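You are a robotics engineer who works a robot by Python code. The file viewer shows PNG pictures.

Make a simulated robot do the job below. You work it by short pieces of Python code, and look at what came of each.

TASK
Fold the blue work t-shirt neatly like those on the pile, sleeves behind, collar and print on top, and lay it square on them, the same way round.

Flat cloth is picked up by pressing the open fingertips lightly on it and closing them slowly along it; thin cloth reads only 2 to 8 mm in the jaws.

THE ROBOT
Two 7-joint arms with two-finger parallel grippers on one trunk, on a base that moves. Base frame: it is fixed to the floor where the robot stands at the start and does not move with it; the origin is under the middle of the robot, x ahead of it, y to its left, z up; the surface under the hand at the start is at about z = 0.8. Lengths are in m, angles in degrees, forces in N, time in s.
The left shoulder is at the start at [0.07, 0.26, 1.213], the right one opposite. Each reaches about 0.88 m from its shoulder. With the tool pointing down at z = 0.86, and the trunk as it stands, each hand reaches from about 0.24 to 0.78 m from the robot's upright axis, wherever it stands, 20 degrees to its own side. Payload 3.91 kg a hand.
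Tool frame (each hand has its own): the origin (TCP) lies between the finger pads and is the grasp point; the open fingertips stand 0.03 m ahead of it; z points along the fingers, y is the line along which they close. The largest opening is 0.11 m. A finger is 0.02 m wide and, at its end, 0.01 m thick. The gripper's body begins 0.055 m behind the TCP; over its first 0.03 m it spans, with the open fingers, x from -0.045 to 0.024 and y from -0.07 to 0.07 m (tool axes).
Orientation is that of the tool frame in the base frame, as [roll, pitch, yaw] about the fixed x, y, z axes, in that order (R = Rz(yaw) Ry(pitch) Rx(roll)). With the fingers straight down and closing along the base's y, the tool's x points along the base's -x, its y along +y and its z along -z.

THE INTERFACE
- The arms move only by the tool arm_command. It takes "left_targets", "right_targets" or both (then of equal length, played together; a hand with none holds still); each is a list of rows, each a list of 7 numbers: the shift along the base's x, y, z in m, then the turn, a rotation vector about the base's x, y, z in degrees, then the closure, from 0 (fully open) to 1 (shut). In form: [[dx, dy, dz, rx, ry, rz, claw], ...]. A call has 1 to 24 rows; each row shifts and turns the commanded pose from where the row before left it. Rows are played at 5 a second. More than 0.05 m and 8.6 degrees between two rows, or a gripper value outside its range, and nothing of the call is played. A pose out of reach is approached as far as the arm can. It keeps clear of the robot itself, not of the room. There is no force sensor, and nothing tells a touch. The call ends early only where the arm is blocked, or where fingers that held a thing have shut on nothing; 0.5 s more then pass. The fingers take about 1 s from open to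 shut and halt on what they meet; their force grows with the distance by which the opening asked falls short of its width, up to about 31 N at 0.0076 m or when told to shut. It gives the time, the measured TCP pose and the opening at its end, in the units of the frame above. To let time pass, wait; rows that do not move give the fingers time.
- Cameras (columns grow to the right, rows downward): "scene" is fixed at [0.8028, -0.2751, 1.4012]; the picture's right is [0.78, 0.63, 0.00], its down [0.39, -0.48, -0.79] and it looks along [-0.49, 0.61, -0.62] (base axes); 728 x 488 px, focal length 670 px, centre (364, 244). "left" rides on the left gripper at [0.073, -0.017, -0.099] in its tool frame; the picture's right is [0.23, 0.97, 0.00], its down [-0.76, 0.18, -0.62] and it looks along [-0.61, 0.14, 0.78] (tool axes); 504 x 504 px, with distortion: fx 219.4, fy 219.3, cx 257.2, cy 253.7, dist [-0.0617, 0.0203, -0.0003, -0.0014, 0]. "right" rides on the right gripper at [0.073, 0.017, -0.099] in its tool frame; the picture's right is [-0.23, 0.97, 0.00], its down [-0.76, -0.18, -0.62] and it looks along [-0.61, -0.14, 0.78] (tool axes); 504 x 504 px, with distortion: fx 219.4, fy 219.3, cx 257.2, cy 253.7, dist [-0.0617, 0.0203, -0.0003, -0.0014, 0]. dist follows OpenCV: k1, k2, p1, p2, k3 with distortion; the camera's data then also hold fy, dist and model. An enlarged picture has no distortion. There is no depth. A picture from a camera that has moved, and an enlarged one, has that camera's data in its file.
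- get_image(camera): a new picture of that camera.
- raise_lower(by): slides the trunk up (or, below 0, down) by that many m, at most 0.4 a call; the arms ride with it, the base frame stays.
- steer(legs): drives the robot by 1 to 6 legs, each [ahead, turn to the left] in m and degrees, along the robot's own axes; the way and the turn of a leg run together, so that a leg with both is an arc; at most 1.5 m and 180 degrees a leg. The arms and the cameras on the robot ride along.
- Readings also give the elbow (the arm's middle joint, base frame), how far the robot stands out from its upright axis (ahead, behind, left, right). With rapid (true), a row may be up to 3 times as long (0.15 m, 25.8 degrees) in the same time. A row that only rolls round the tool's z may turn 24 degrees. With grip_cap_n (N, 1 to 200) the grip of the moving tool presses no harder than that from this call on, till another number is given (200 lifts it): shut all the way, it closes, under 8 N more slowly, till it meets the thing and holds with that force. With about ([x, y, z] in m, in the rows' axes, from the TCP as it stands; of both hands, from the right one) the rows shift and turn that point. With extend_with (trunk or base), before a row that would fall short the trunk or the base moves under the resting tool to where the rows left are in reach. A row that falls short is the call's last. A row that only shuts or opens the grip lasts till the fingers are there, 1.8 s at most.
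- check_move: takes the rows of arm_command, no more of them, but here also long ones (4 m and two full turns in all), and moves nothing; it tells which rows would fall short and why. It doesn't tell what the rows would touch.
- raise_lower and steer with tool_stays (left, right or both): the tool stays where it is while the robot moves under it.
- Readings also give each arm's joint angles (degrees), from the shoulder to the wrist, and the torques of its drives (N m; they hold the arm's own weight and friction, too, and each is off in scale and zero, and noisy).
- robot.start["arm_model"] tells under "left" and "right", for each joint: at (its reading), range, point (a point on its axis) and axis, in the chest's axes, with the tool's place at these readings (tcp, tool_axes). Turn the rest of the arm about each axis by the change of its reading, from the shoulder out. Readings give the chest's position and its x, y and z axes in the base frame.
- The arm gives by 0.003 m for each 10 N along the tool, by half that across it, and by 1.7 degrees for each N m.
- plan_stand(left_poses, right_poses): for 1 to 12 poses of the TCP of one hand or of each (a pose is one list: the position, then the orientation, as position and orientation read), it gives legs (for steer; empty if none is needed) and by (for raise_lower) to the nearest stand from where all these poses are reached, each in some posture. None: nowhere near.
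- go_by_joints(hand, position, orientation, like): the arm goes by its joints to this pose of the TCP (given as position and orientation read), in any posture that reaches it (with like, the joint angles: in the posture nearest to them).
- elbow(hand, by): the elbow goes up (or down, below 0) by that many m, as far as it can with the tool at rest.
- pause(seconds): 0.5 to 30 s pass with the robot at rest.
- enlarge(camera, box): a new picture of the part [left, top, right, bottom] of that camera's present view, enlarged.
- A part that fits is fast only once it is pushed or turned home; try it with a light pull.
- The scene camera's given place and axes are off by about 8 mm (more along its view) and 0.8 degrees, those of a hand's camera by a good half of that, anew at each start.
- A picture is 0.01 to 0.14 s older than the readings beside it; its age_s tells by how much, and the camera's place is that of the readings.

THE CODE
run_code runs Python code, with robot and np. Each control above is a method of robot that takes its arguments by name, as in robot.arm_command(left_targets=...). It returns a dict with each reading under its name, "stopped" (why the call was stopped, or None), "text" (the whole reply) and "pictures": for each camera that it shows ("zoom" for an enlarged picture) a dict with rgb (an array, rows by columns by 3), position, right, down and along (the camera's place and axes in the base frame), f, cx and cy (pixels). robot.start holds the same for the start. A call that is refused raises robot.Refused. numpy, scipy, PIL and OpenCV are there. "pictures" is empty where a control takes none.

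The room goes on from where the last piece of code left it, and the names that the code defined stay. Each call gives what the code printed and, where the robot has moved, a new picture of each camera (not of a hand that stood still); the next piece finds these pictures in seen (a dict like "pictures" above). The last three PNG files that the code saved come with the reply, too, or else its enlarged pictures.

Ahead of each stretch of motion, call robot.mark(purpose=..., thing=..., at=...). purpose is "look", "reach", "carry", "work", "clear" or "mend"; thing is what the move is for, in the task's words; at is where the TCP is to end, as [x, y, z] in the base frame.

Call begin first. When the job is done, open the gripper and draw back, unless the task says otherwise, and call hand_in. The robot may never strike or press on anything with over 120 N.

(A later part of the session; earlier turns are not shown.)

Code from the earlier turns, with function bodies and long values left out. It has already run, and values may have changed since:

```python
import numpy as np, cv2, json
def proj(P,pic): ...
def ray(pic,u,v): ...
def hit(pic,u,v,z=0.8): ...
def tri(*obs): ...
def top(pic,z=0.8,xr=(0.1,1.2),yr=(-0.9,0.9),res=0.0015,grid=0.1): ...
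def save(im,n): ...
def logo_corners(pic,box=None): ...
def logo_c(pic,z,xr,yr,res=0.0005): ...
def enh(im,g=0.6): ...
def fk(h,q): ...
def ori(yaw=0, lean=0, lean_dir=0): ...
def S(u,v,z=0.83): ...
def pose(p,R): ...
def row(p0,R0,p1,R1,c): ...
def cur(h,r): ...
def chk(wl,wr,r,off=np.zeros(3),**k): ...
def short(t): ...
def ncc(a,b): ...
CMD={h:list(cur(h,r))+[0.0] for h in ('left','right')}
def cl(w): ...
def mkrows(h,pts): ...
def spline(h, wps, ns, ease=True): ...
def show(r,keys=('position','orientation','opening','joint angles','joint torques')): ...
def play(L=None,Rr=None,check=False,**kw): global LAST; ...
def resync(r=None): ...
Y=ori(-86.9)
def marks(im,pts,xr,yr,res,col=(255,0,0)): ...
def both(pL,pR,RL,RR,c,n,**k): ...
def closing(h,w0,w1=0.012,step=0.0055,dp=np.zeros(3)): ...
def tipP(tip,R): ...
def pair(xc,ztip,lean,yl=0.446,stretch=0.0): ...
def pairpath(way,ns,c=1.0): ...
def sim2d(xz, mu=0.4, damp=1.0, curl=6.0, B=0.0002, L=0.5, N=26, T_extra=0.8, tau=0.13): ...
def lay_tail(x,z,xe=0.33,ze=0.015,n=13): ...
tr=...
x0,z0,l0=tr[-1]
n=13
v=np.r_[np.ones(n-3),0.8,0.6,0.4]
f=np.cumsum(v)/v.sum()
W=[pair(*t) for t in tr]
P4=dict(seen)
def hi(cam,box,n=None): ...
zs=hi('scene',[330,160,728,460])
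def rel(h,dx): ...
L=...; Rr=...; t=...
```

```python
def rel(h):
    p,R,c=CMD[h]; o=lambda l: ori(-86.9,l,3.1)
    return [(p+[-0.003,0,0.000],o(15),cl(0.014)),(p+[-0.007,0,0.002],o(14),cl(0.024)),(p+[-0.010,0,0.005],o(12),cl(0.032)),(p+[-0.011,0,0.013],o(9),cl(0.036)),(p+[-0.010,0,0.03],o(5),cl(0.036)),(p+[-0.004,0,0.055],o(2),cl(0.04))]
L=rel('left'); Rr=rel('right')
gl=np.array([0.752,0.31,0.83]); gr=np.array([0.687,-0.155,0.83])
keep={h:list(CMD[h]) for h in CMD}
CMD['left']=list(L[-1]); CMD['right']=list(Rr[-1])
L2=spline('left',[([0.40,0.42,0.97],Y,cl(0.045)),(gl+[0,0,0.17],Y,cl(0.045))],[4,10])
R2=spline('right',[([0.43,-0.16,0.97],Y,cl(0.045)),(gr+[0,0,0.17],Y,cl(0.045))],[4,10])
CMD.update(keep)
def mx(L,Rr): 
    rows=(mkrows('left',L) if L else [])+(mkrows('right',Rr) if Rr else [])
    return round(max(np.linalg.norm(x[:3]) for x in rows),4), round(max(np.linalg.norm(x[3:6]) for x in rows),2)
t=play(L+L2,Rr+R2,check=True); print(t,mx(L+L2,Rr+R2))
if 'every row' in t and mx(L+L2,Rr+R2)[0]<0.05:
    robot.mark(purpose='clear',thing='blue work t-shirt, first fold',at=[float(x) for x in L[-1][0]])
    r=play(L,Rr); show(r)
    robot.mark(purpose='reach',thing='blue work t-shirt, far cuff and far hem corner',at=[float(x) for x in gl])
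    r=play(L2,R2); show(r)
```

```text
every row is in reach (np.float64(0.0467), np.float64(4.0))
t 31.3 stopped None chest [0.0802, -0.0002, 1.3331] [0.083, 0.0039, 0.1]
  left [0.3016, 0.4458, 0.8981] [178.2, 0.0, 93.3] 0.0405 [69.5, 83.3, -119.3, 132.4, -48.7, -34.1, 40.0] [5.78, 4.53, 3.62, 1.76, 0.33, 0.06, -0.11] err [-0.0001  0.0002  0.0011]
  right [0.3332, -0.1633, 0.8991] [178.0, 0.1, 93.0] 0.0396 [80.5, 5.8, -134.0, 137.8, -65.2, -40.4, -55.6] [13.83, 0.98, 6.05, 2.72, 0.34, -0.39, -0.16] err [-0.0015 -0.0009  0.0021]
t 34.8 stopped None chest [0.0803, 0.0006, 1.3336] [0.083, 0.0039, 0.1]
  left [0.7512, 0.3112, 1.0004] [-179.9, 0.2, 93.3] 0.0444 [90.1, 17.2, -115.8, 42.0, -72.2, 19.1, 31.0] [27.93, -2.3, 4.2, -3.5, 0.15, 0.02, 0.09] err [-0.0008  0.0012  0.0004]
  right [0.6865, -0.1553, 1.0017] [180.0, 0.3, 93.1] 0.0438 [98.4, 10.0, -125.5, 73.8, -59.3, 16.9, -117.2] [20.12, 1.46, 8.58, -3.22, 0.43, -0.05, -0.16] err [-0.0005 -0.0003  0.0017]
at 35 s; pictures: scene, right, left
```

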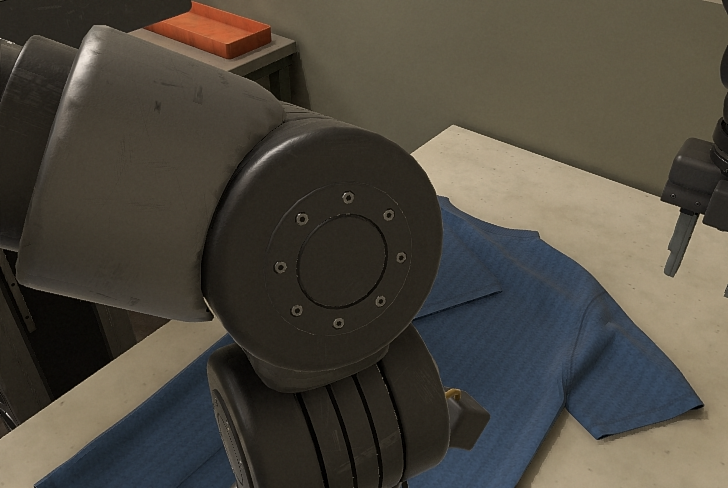

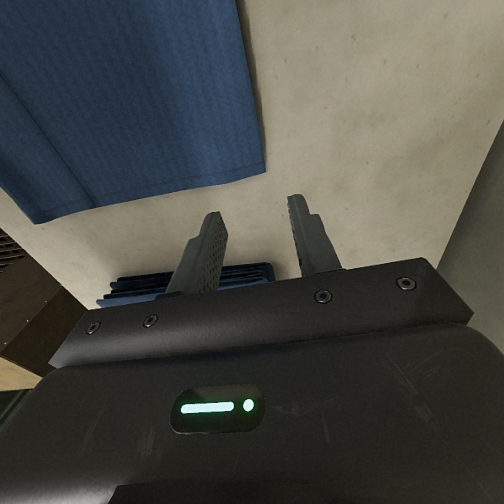

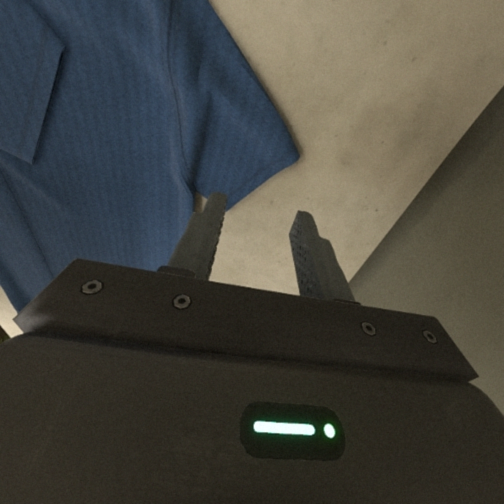

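```python
P5=dict(seen)
r=robot.raise_lower(by=-0.12); LAST=r; resync(r); show(r)
P6={k:robot.get_image(camera=k)['pictures'][k] for k in ('left','right','scene')}
xr=(0.25,0.87)
a=top(P5['left'],0.805,xr,(0.1,0.5),0.0008,0.05); b=top(P5['right'],0.805,xr,(-0.3,0.1),0.0008,0.05)
save(enh(np.hstack([a,b]),0.8),'a.png')
xr=(0.58,0.84)
a=marks(top(P6['left'],0.805,xr,(0.18,0.42),0.0004,0.02),[gl+[0.0225,0,0],gl-[0.0225,0,0]],xr,(0.18,0.42),0.0004); b=marks(top(P6['right'],0.805,xr,(-0.26,-0.02),0.0004,0.02),[gr+[0.0225,0,0],gr-[0.0225,0,0]],xr,(-0.26,-0.02),0.0004)
save(enh(np.hstack([a,b]),0.8),'b.png')
```

```text
t 37.0 stopped None chest [0.08, 0.0, 1.2133] [0.083, 0.0039, 0.1]
  left [0.7518, 0.3108, 0.8814] [-179.9, 0.1, 93.3] 0.0444 [90.8, 17.1, -118.0, 42.8, -70.9, 20.7, 32.3] [27.61, -2.81, 4.75, -3.71, 0.09, 0.05, -0.04] err [0. 0. 0.]
  right [0.6863, -0.1556, 0.8818] [180.0, 0.3, 93.0] 0.0438 [98.9, 9.7, -126.5, 74.2, -58.3, 17.4, -116.5] [20.46, 1.52, 8.67, -3.62, 0.46, -0.3, -0.13] err [0. 0. 0.]
at 37 s; pictures: scene, right, left, a.png, b.png
```

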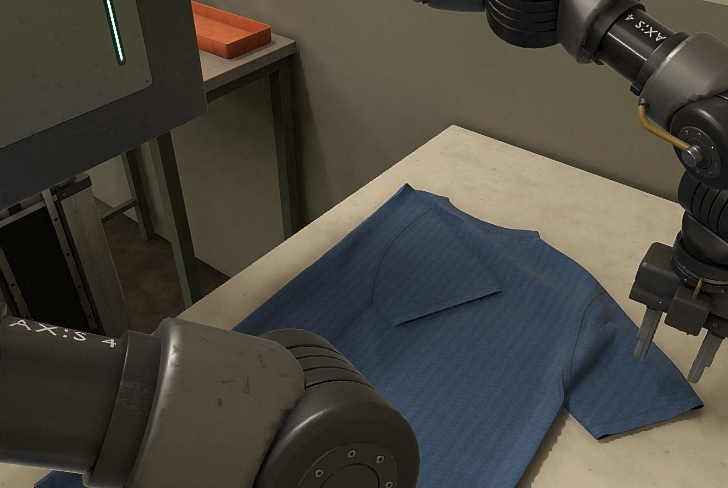

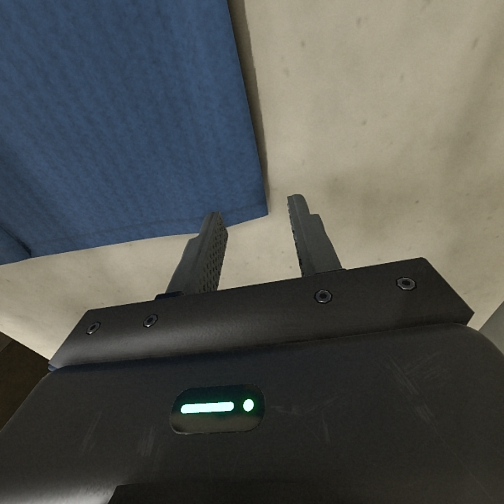

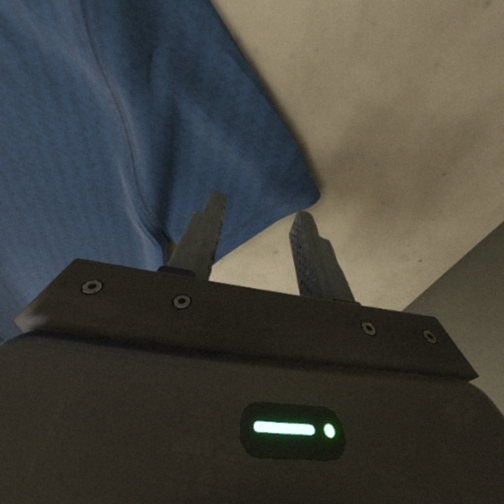

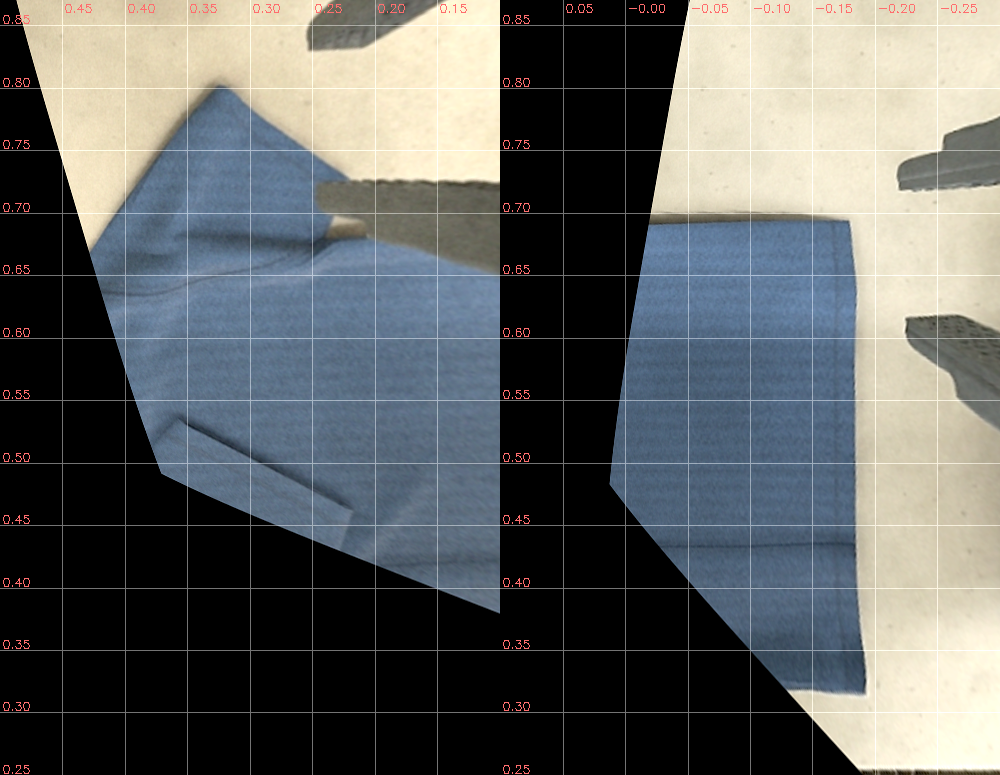

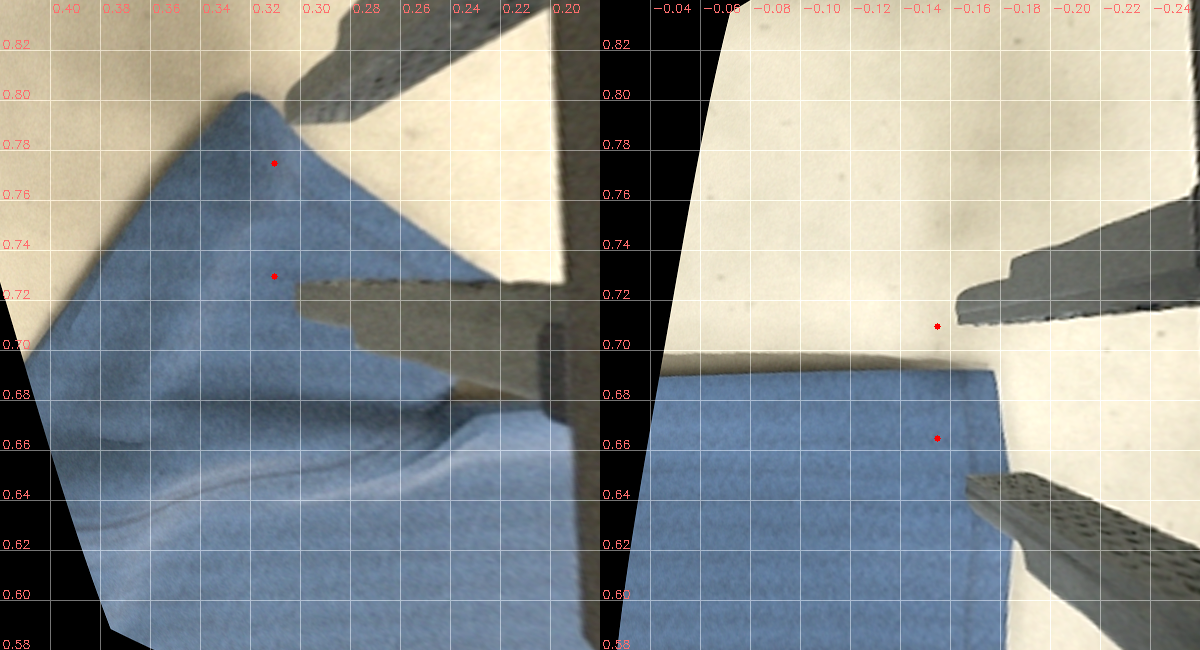

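```python
Y2=ori(-88)
gl=np.array([0.755,0.317,0.830]); gr=np.array([0.666,-0.153,0.830])
L=spline('left',[(gl+[0,0,0.015],Y2,cl(0.045)),(gl,Y2,cl(0.045))],[3,3]); Rr=spline('right',[(gr+[0,0,0.015],Y2,cl(0.04)),(gr,Y2,cl(0.04))],[3,3])
t=play(L,Rr,check=True); print(t)
if 'every row' in t:
    r=play(L,Rr); show(r)
```

```text
every row is in reach
t 39.0 stopped None chest [0.0788, -0.0003, 1.2133] [0.083, 0.0039, 0.1]
  left [0.7552, 0.3166, 0.8339] [179.8, 0.1, 92.1] 0.044 [85.2, 13.7, -121.6, 33.6, -66.2, 23.9, 28.5] [24.26, -1.99, 1.69, -3.63, 0.36, 0.05, 0.01] err [ 0.0002 -0.0004  0.0039]
  right [0.6659, -0.1531, 0.8324] [-179.9, 0.0, 92.0] 0.0378 [93.7, 10.2, -126.7, 75.7, -55.7, 12.1, -114.0] [17.53, 0.87, 7.56, -2.3, 0.61, -0.39, -0.12] err [-0.0001 -0.0001  0.0024]
at 39 s; pictures: scene, right, left
```

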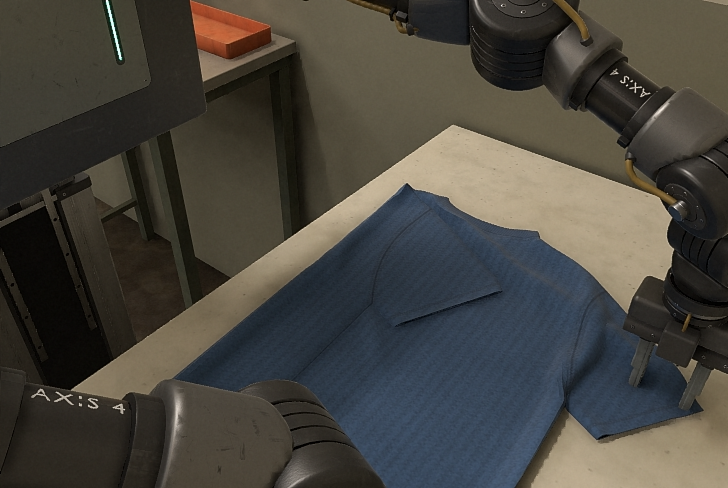

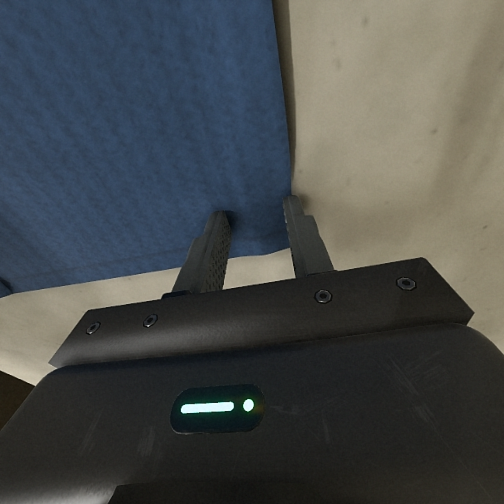

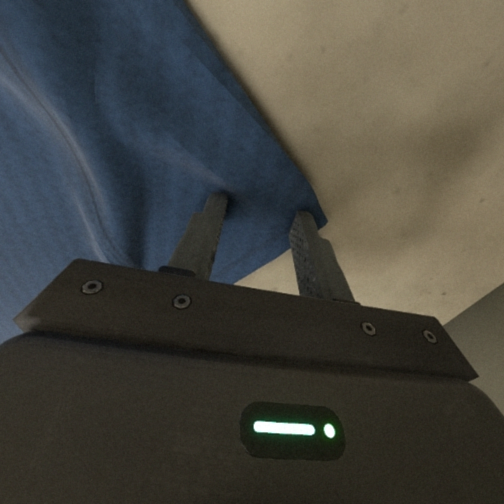

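```python
def closeN(h,w0,n,dp):
    p,R,c=CMD[h]; dp=np.array(dp,float); out=[]
    for i in range(1,n+1):
        w=w0+(0.010-w0)*i/n; out.append((p+dp*(w0-w)/(w0-0.004),R,cl(w)))
    out.append((p+dp,R,1.0)); out.append((p+dp,R,1.0)); return out
r=play(closeN('left',0.045,8,[-0.015,0,0]),closeN('right',0.039,8,[-0.017,0,0])); show(r)
zl=hi('left',[170,120,350,300]); zr=hi('right',[160,120,340,300])
save(np.hstack([enh(zl['rgb'],0.8),enh(zr['rgb'],0.8)]),'b.png')
```

```text
t 41.8 stopped None chest [0.0791, -0.0005, 1.2133] [0.083, 0.0039, 0.1]
  left [0.741, 0.3164, 0.8339] [179.6, 0.0, 91.9] 0.0035 [86.1, 18.7, -116.7, 44.2, -66.8, 16.8, 31.8] [20.26, -1.29, 2.89, -1.39, -0.46, 0.39, 0.12] err [ 0.001  -0.0006  0.0039]
  right [0.6493, -0.153, 0.8325] [179.7, -0.1, 91.8] 0.0044 [94.1, 11.9, -125.8, 81.1, -55.7, 8.9, -111.1] [16.98, 1.42, 7.45, -1.9, 0.16, 0.08, -0.13] err [0.0003 0.     0.0025]
at 42 s; pictures: scene, right, left, b.png
```

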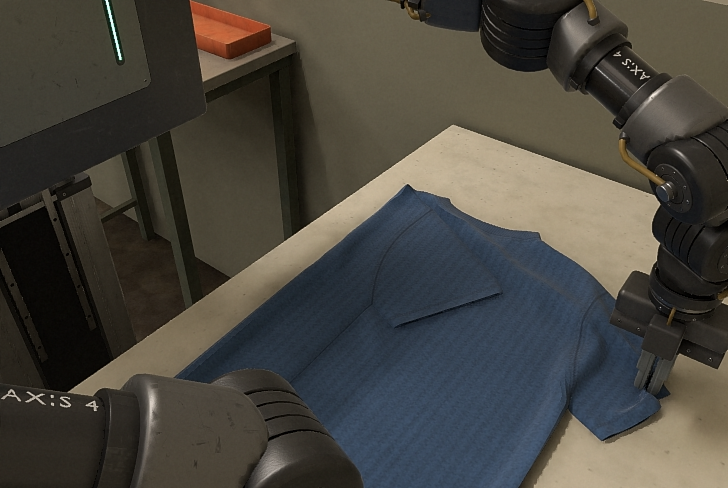

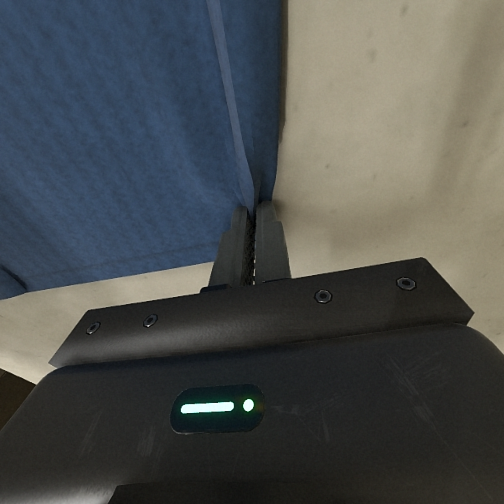

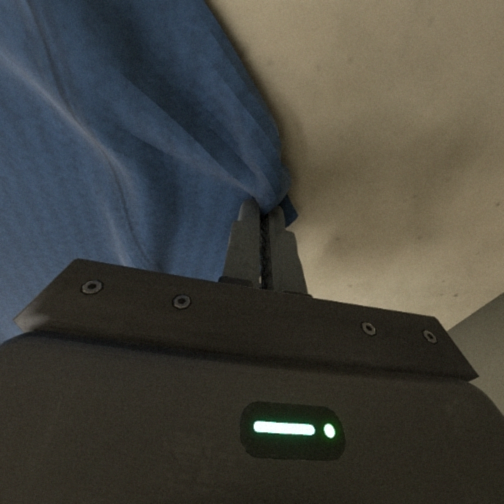

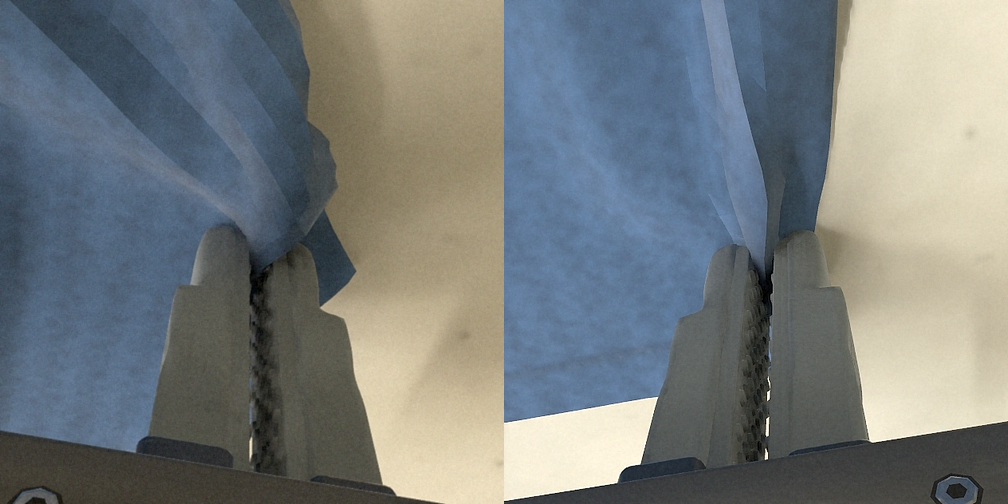

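```python
def foldway(lnL,lnR,xl=0.417,xr_=0.546,zl=0.828,zr=0.820):
    o=lambda l: ori(-88,l,2)
    wl=[((0.715,0.316,0.865),0.05),((0.65,0.314,0.925),0.3),((0.565,0.311,0.95),0.6),((0.475,0.309,0.915),0.9),((xl,0.307,zl),1)]
    wr=[((0.642,-0.153,0.827),0.05),((0.617,-0.154,0.855),0.3),((0.583,-0.155,0.872),0.6),((0.556,-0.156,0.860),0.9),((xr_,-0.157,zr),1)]
    return [(tipP(p,o(f*lnL)),o(f*lnL),1.0) for p,f in wl],[(tipP(p,o(f*lnR)),o(f*lnR),1.0) for p,f in wr]
for lnL,lnR in ((0,35),(10,30),(20,25),(30,20)):
    wl,wr=foldway(lnL,lnR)
    L=spline('left',wl,[4,4,4,4,5]); Rr=spline('right',wr,[4,4,4,4,5])
    print(lnL,lnR,short(play(L,Rr,check=True)),mx(L,Rr))
```

```text
0 35 every row is in reach (np.float64(0.0276), np.float64(2.76))
10 30 left hand would fall short: row 19 (row 19: joint 3, 4 at its end ; short by 0.023 m and 0.0 degrees; another posture of the arm reaches the last pose) (np.float64(0.0281), np.float64(2.36))
20 25 left hand would fall short: row 16, 17, 18, 19 (row 16: joint 3, 4 at its end ; short by 0.017 m and 1.0 degrees; the last pose is in reach with the trunk moved by 0.05 m) (np.float64(0.0286), np.float64(1.97))
30 20 left hand would fall short: row 15, 16, 17, 18, 19 (row 15: joint 3, 4 at its end ; short by 0.024 m and 2.0 degrees; the last pose is in reach with the trunk moved by 0.05 m) (np.float64(0.029), np.float64(2.36))
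at 42 s; pictures: scene
```

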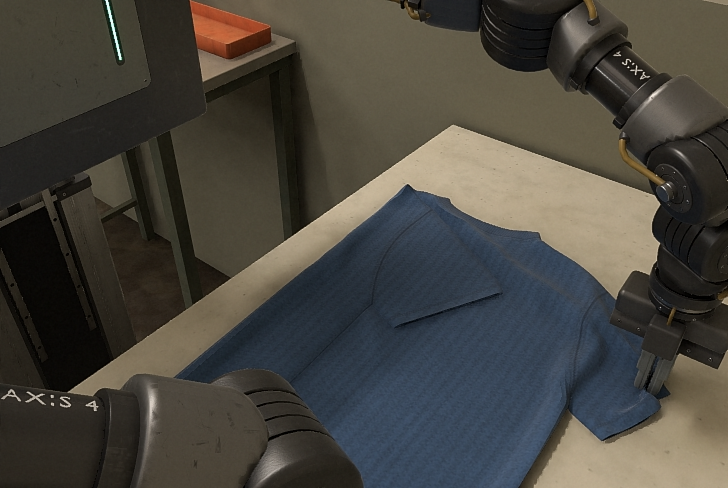

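```python
robot.mark(purpose='work',thing='blue work t-shirt: fold the second side and sleeve onto its back',at=[0.40,0.307,0.853])
wl,wr=foldway(28,35)
L=spline('left',wl[:3],[4,4,4]); Rr=spline('right',wr[:3],[4,4,4])
t=play(L,Rr,check=True); print(t)
if 'every row' in t:
    r=play(L,Rr); show(r)
    if not r['stopped']:
        r=robot.raise_lower(by=0.10,tool_stays='both'); LAST=r; show(r); resync(r)
```

```text
every row is in reach
t 44.7 stopped None chest [0.081, 0.0002, 1.2138] [0.083, 0.0039, 0.1]
  left [0.5569, 0.3111, 0.978] [163.3, -0.1, 92.2] 0.0035 [108.7, 48.4, -112.2, 128.1, -73.3, -11.7, 80.0] [18.87, -5.98, 6.49, -1.63, -0.02, -0.18, 0.13] err [ 0.0006  0.0004 -0.0007]
  right [0.5727, -0.1555, 0.9] [158.9, 0.0, 91.8] 0.0042 [102.7, 18.0, -123.6, 120.6, -60.9, -24.7, -83.3] [17.1, 1.52, 9.46, -1.41, 0.08, -0.65, -0.1] err [ 0.0004 -0.0001 -0.    ]
t 47.4 stopped None chest [0.0806, -0.0, 1.3111] [0.083, 0.0039, 0.1]
  left [0.556, 0.3101, 0.9771] [163.3, -0.1, 92.2] 0.0035 [95.7, 47.0, -117.0, 122.2, -63.7, -24.7, 73.4] [18.81, -2.84, 6.73, -0.96, 0.1, -0.1, 0.15] err [-0.0003 -0.0006 -0.0016]
  right [0.5724, -0.1553, 0.8989] [159.0, 0.0, 91.8] 0.0042 [90.3, 16.6, -128.4, 110.7, -52.6, -33.4, -92.2] [17.9, 2.15, 9.43, -0.02, 0.23, -0.85, -0.02] err [ 0.0001  0.0001 -0.0011]
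at 48 s; pictures: scene, right, left
```

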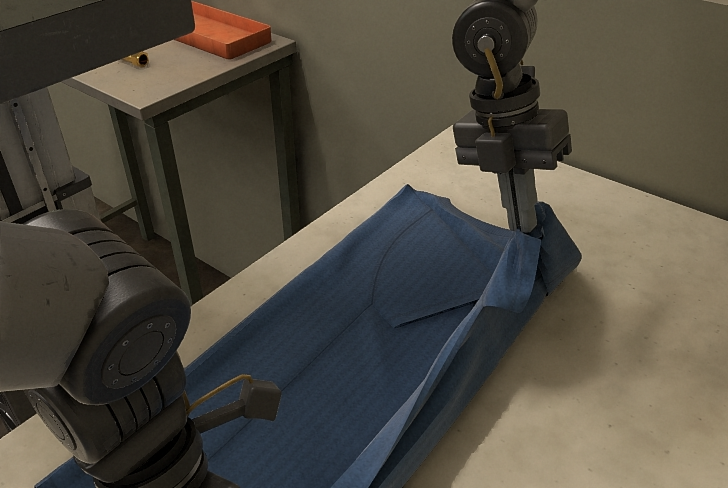

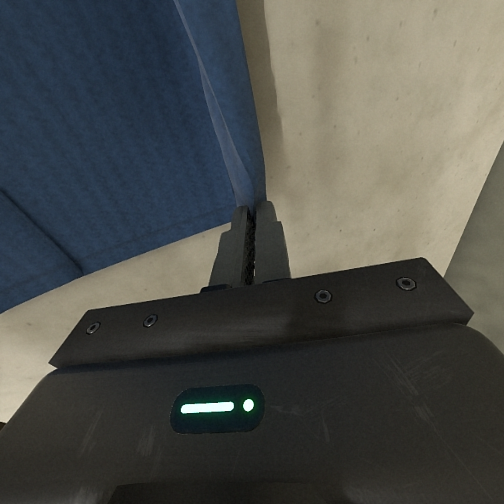

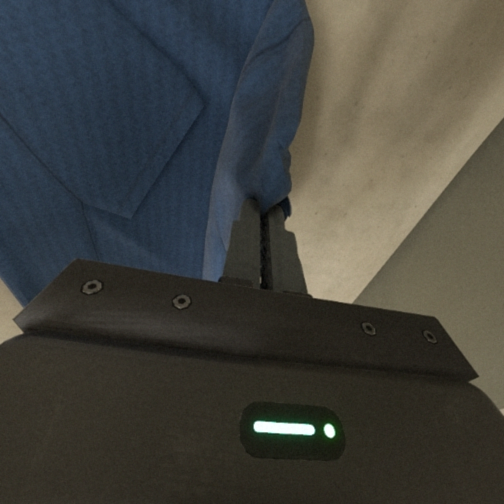

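```python
L=spline('left',wl[3:],[4,6]); Rr=spline('right',wr[3:],[4,6])
t=play(L,Rr,check=True); print(t)
if 'every row' in t:
    r=play(L,Rr); show(r)
    P7={k:robot.get_image(camera=k)['pictures'][k] for k in ('left','right','scene')}
    save(enh(top(P7['scene'],0.81,(0.2,0.75),(-0.25,0.6),0.0008,0.05),0.8),'a.png')
    zs=hi('scene',[250,160,650,460]); save(enh(zs['rgb'],0.8),'b.png')
    save(enh(top(P7['right'],0.81,(0.3,0.75),(-0.3,0.1),0.0008,0.05),0.8),'c.png')
```

```text
every row is in reach
t 50.2 stopped None chest [0.0807, 0.0001, 1.3131] [0.083, 0.0039, 0.1]
  left [0.4032, 0.3075, 0.855] [151.9, -0.1, 91.9] 0.0035 [35.0, 63.0, -93.6, 133.2, -11.3, -70.7, 13.9] [7.83, 8.73, 3.23, 4.14, 0.65, 0.1, 0.02] err [0.0003 0.001  0.0005]
  right [0.5291, -0.1576, 0.8445] [145.1, -0.2, 92.1] 0.004 [73.9, 18.8, -125.9, 113.5, -54.4, -64.5, -93.0] [15.29, 2.66, 8.59, 1.99, 0.26, -1.02, -0.08] err [ 0.0003  0.     -0.0001]
at 51 s; pictures: scene, right, left, a.png, b.png, c.png
```

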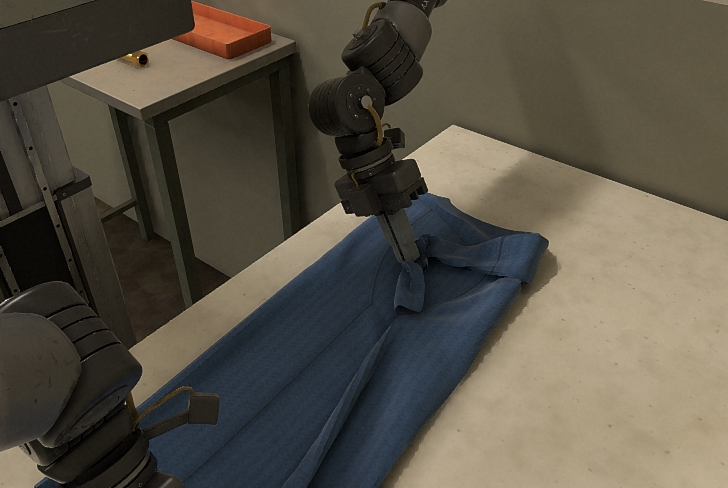

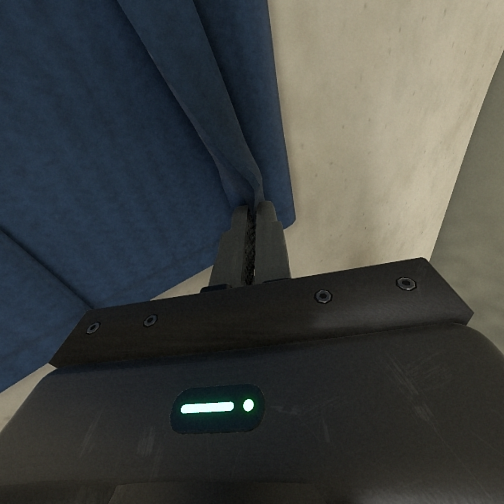

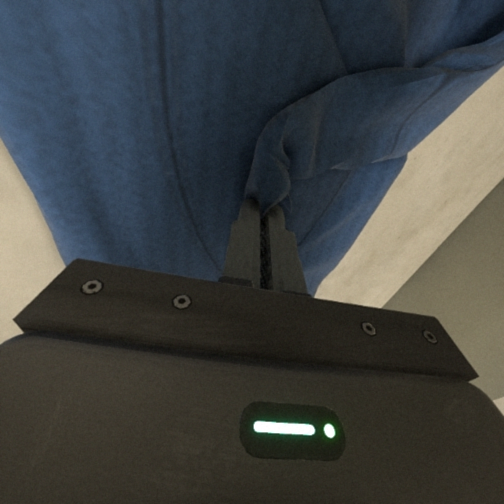

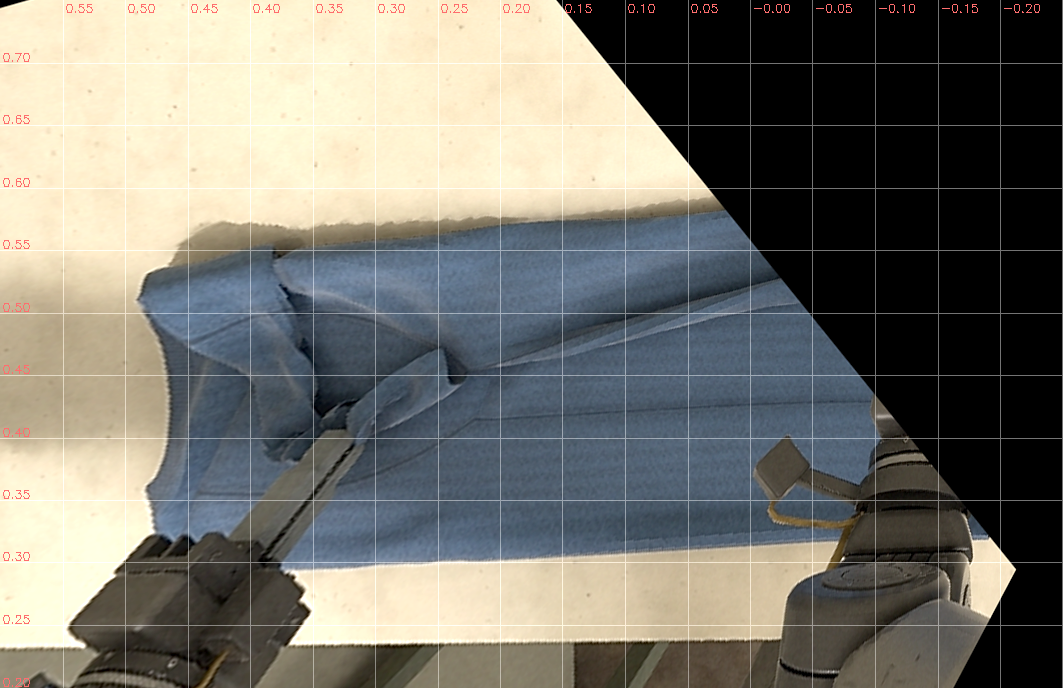

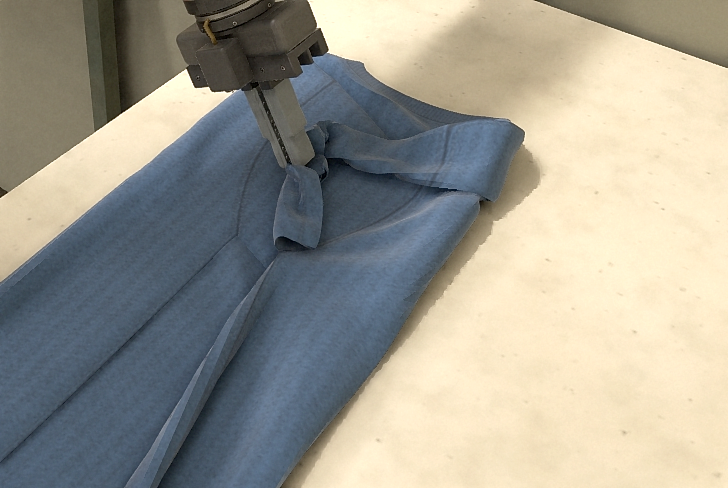

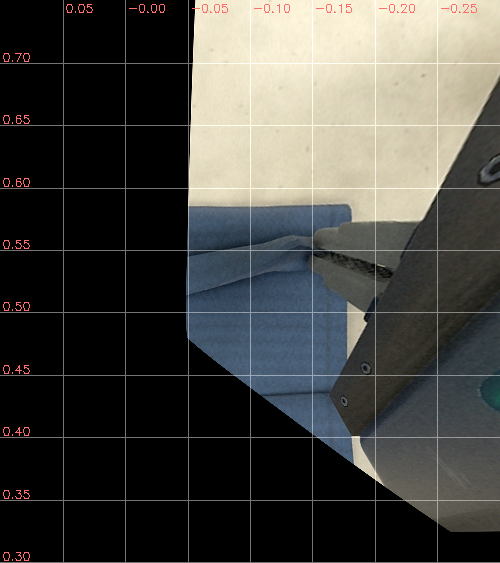

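```python
zs=hi('scene',[380,190,570,320]); save(enh(zs['rgb'],0.7),'a.png')
zl=hi('left',[220,0,504,284]); zl2=hi('left',[330,0,504,174]); save(np.hstack([enh(zl['rgb'],0.6),enh(zl2['rgb'],0.6)]),'b.png')
save(enh(top(P7['left'],0.82,(0.28,0.65),(0.15,0.55),0.0005,0.05),0.7),'c.png')
```

```text
at 51 s; pictures: a.png, b.png, c.png
```

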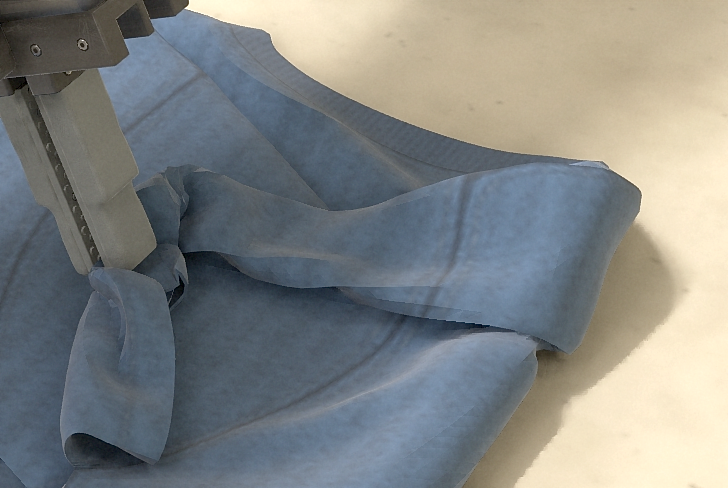

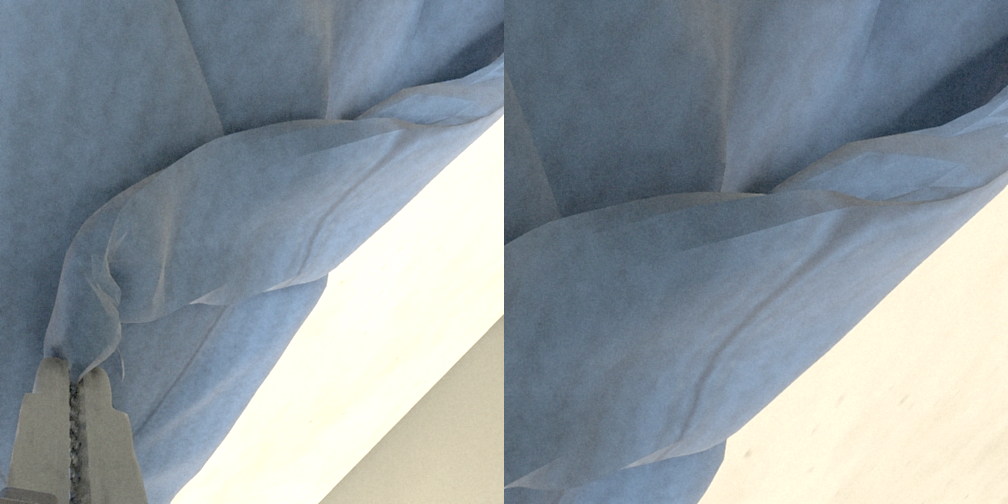

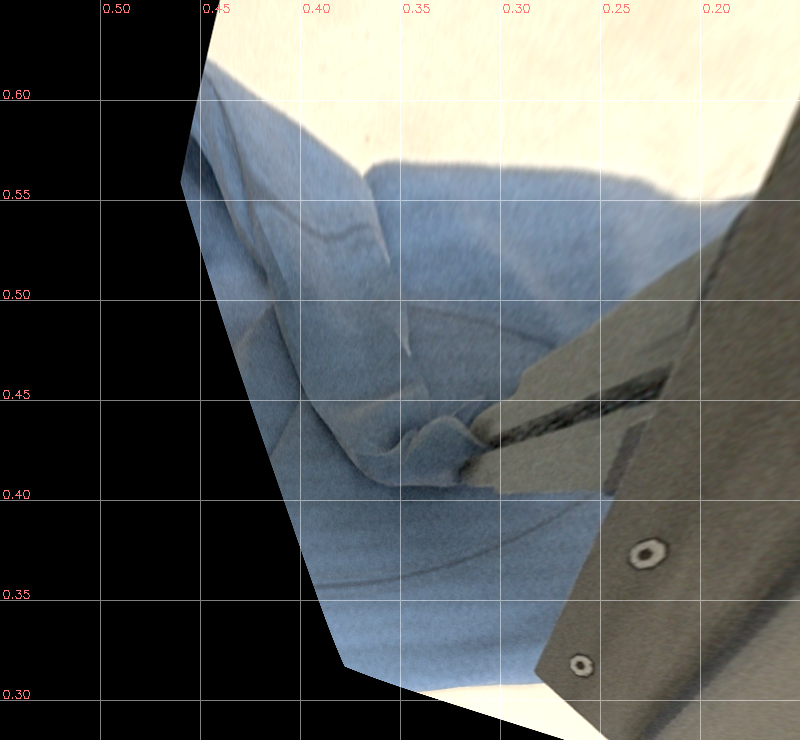

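```python
print(tri((zs,535,345),(zl,328,272)))
o=lambda l: ori(-88,l,2)
def relway(tip,ln,seq): return [(tipP(np.array(tip)+d,o(l)),o(l),c) for d,l,c in seq]
La=relway((0.417,0.307,0.828),28,[([0.006,-0.002,-0.002],28,1.0),([0.012,-0.004,-0.004],28,1.0)])
Ra=relway((0.546,-0.157,0.820),35,[([0,0,-0.001],35,1.0),([0,0,-0.002],35,1.0)])
Lb=relway((0.429,0.303,0.824),28,[([-0.002,0,0.001],28,cl(0.012)),([-0.006,0,0.002],27,cl(0.022)),([-0.012,0,0.004],26,cl(0.03)),([-0.024,0,0.008],23,cl(0.034)),([-0.038,0,0.016],19,cl(0.034)),([-0.05,0,0.03],14,cl(0.034)),([-0.055,0,0.055],8,cl(0.034)),([-0.05,0,0.09],3,cl(0.04))])
Rb=relway((0.546,-0.157,0.818),35,[([-0.002,0,0.001],35,cl(0.012)),([-0.006,0,0.003],35,cl(0.022)),([-0.012,0,0.005],34,cl(0.03)),([-0.024,0,0.008],32,cl(0.034)),([-0.038,0,0.014],28,cl(0.034)),([-0.05,0,0.028],22,cl(0.034)),([-0.058,0,0.055],15,cl(0.034)),([-0.058,0,0.09],8,cl(0.04))])
t=play(La+Lb,Ra+Rb,check=True); print(t,mx(La+Lb,Ra+Rb))
if 'every row' in t:
    robot.mark(purpose='clear',thing='blue work t-shirt, second fold',at=[float(x) for x in Lb[-1][0]])
    r=play(La+Lb,Ra+Rb); show(r)
    P8={k:robot.get_image(camera=k)['pictures'][k] for k in ('left','right','scene')}
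    save(enh(top(P8['scene'],0.815,(0.2,0.75),(-0.25,0.6),0.0008,0.05),0.8),'a.png')
    zs=hi('scene',[250,160,650,460]); save(enh(zs['rgb'],0.8),'b.png')
    save(enh(top(P8['right'],0.81,(0.25,0.7),(-0.3,0.1),0.0008,0.05),0.8),'c.png')
```

```text
(array([0.5497271 , 0.36745933, 0.82374195]), [0.003425702639126772, 0.003425702639126698])
every row is in reach (np.float64(0.0361), np.float64(7.0))
t 54.0 stopped None chest [0.0802, -0.0007, 1.3151] [0.083, 0.0039, 0.1]
  left [0.3778, 0.3028, 0.945] [176.8, 0.0, 91.7] 0.0405 [100.8, 37.8, -146.2, 143.8, -48.7, -34.6, 91.3] [16.25, -3.91, 3.14, 1.34, 0.14, 0.13, -0.06] err [ 0.0004 -0.0001  0.001 ]
  right [0.4836, -0.1579, 0.9385] [172.0, -0.3, 92.2] 0.04 [88.7, 20.4, -116.4, 124.6, -69.1, -23.8, -80.4] [15.59, 1.96, 9.74, 0.48, 0.34, -0.42, -0.09] err [-0.0002 -0.0008  0.0008]
at 54 s; pictures: scene, right, left, a.png, b.png, c.png
```

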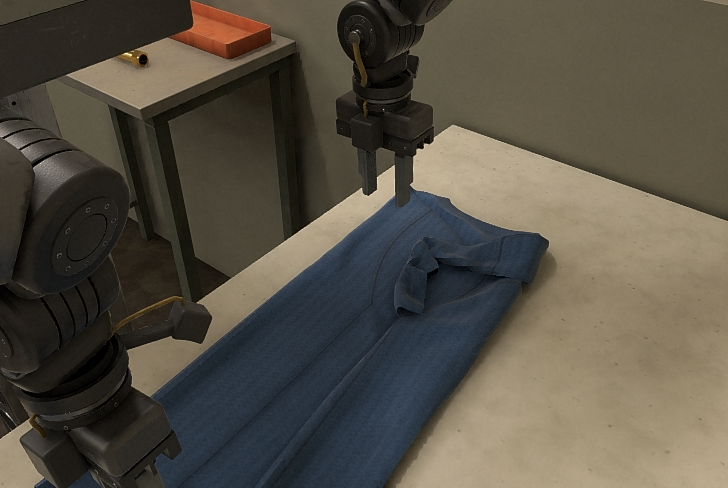

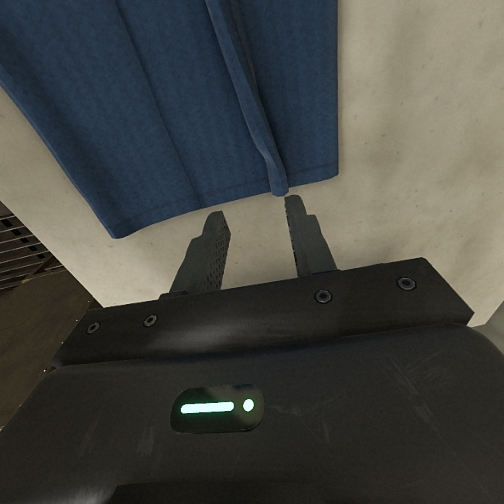

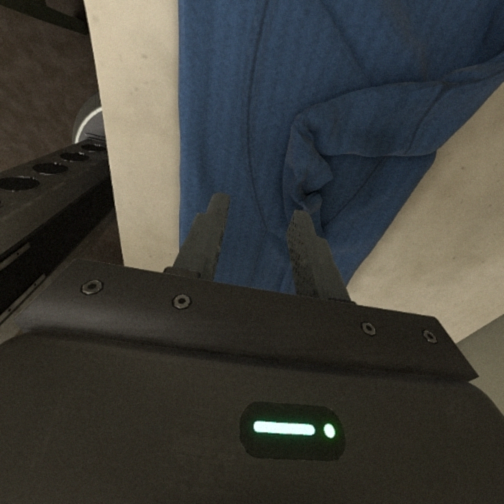

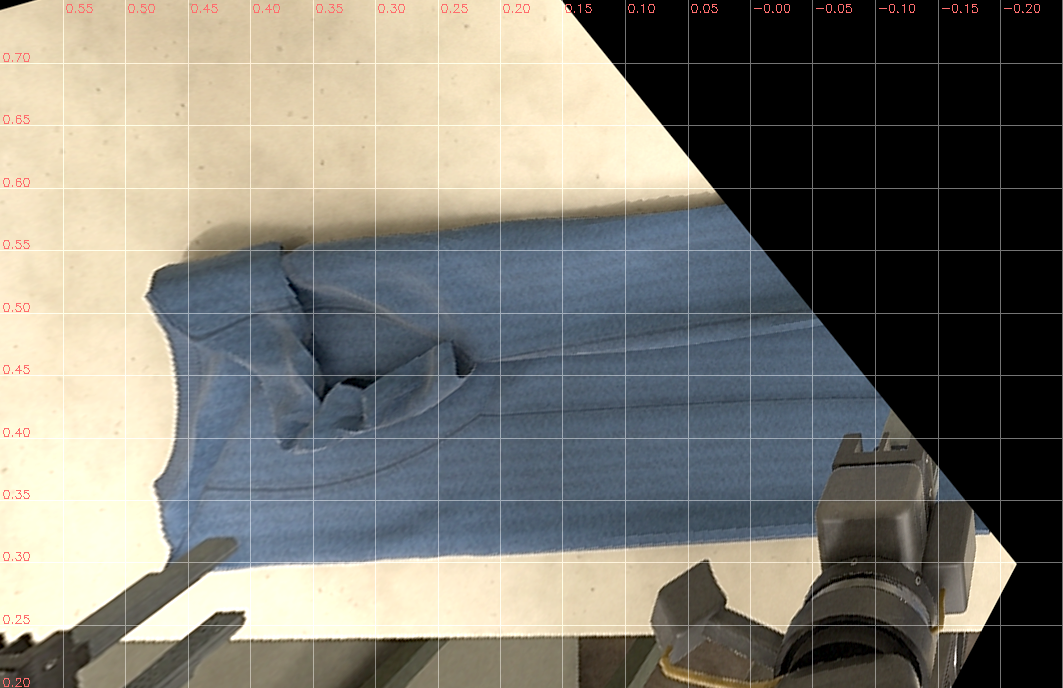

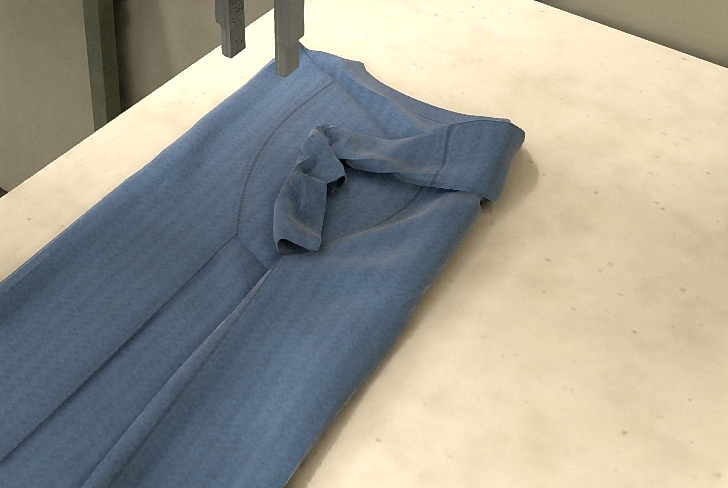

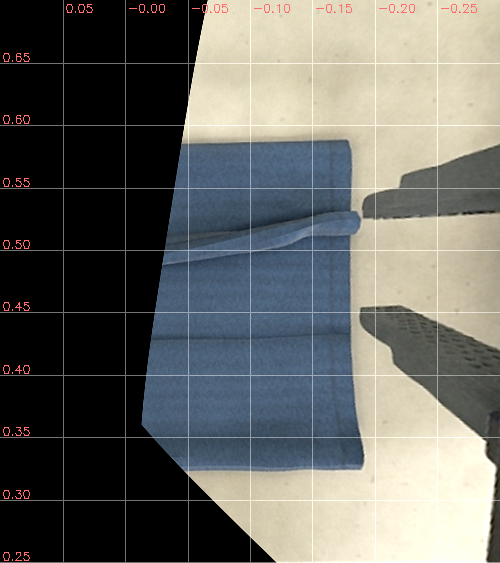

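```python
zs=hi('scene',[380,200,560,330]); save(enh(zs['rgb'],0.7),'a.png')
zl=hi('left',[240,20,504,284]); zl2=hi('left',[255,85,395,225]); save(np.hstack([enh(zl['rgb'],0.65),enh(zl2['rgb'],0.65)]),'b.png')
zr=hi('right',[150,0,370,220]); zr2=hi('right',[0,190,130,400]); 
print(zr2['rgb'].shape)
save(np.hstack([enh(zr['rgb'],0.7),cv2.resize(enh(zr2['rgb'],0.5),(int(zr2['rgb'].shape[1]*504/zr2['rgb'].shape[0]),504))]),'c.png')
```

```text
(504, 504, 3)
at 54 s; pictures: a.png, b.png, c.png
```

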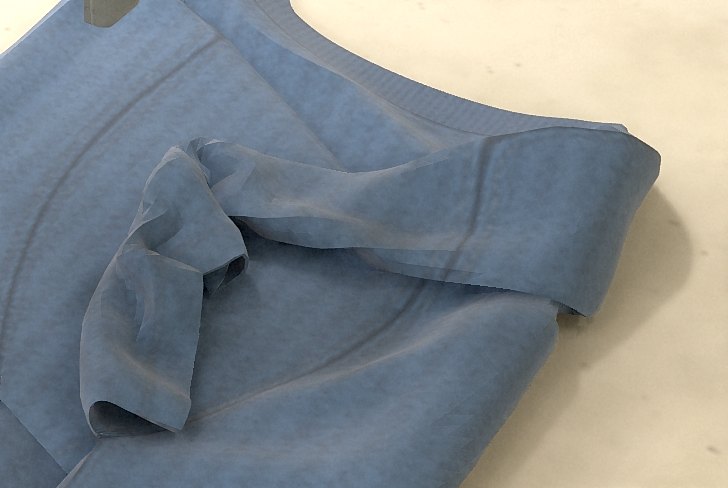

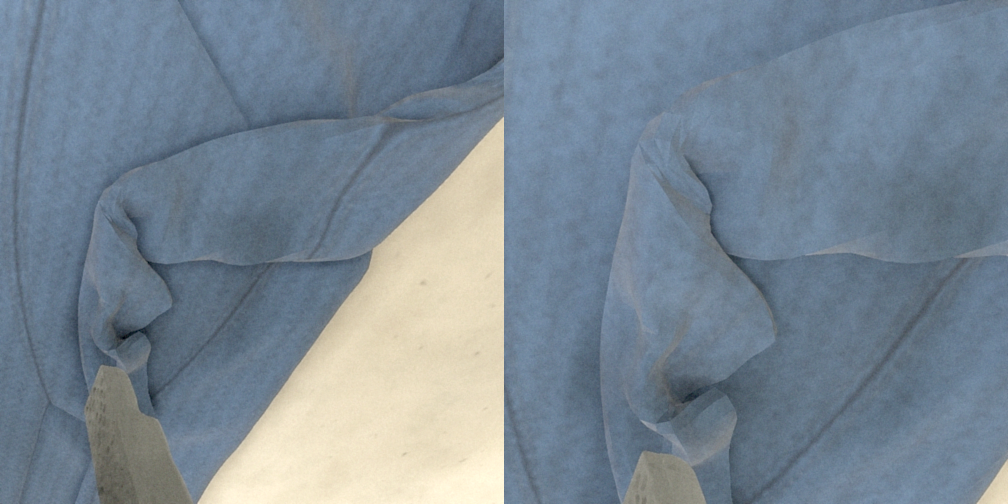

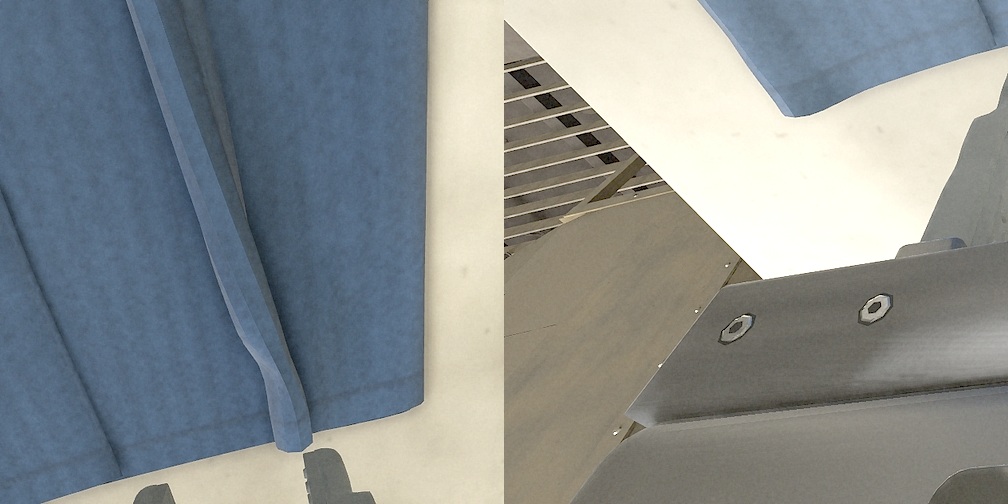

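```python
for nm,a,b in (('tip',(zs,247,258),(zl2,272,335)),('bend',(zs,195,140),(zl2,160,115)),('shseam',(zs,488,137),(zl,388,122)),('pleatseam',(zs,442,275),(zl,312,260)),('notch',(zs,557,305),(zl,372,252)),('cuffmid',(zs,203,275),(zl2,222,390)),('sh1seam',(zs,222,38),(zl,25,0))):
    p,e=tri(a,b); print(nm,np.round(p,3),np.round(e,4))
for z in (0.82,0.83): print('lowcorner',hit(zs,180,430,z),hit(zs,192,400,z),hit(zs,92,415,z),'shcorner',hit(zs,660,160,z),hit(zs,625,127,z))
a=hi('right',[0,150,180,400]); 
save(np.hstack([enh(P5['right']['rgb'],0.45),enh(P4['right']['rgb'],0.45),enh(P8['right']['rgb'],0.45)]),'a.png')
save(np.hstack([enh(top(P,0.0,(-1.2,0.6),(-1.6,0.4),0.004,0.2),0.45) for P in (P4['right'],P8['right'])]),'b.png')
save(np.hstack([enh(top(P,0.0,(-1.2,0.6),(-0.6,1.0),0.004,0.2),0.45) for P in (P4['left'],P8['left'],P8['scene'])]),'c.png')
```

```text
tip [0.456 0.319 0.826] [0.0042 0.0042]
bend [0.403 0.362 0.827] [0.0037 0.0037]
shseam [0.497 0.41  0.847] [0.0039 0.0039]
pleatseam [0.515 0.356 0.828] [0.0065 0.0065]
notch [0.551 0.369 0.823] [0.0035 0.0035]
cuffmid [0.449 0.3   0.827] [0.0035 0.0035]
sh1seam [0.361 0.417 0.824] [0.0103 0.0103]
lowcorner [0.48156835 0.23490277 0.82      ] [0.47643922 0.24915851 0.82      ] [0.45474828 0.22237779 0.82      ] shcorner [0.53826948 0.46644392 0.82      ] [0.51850269 0.47672919 0.82      ]
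lowcorner [0.48709539 0.22612777 0.83      ] [0.48205451 0.24013823 0.83      ] [0.46073678 0.2138183  0.83      ] shcorner [0.54282094 0.45368508 0.83      ] [0.52339425 0.46379338 0.83      ]
at 54 s; pictures: a.png, b.png, c.png
```

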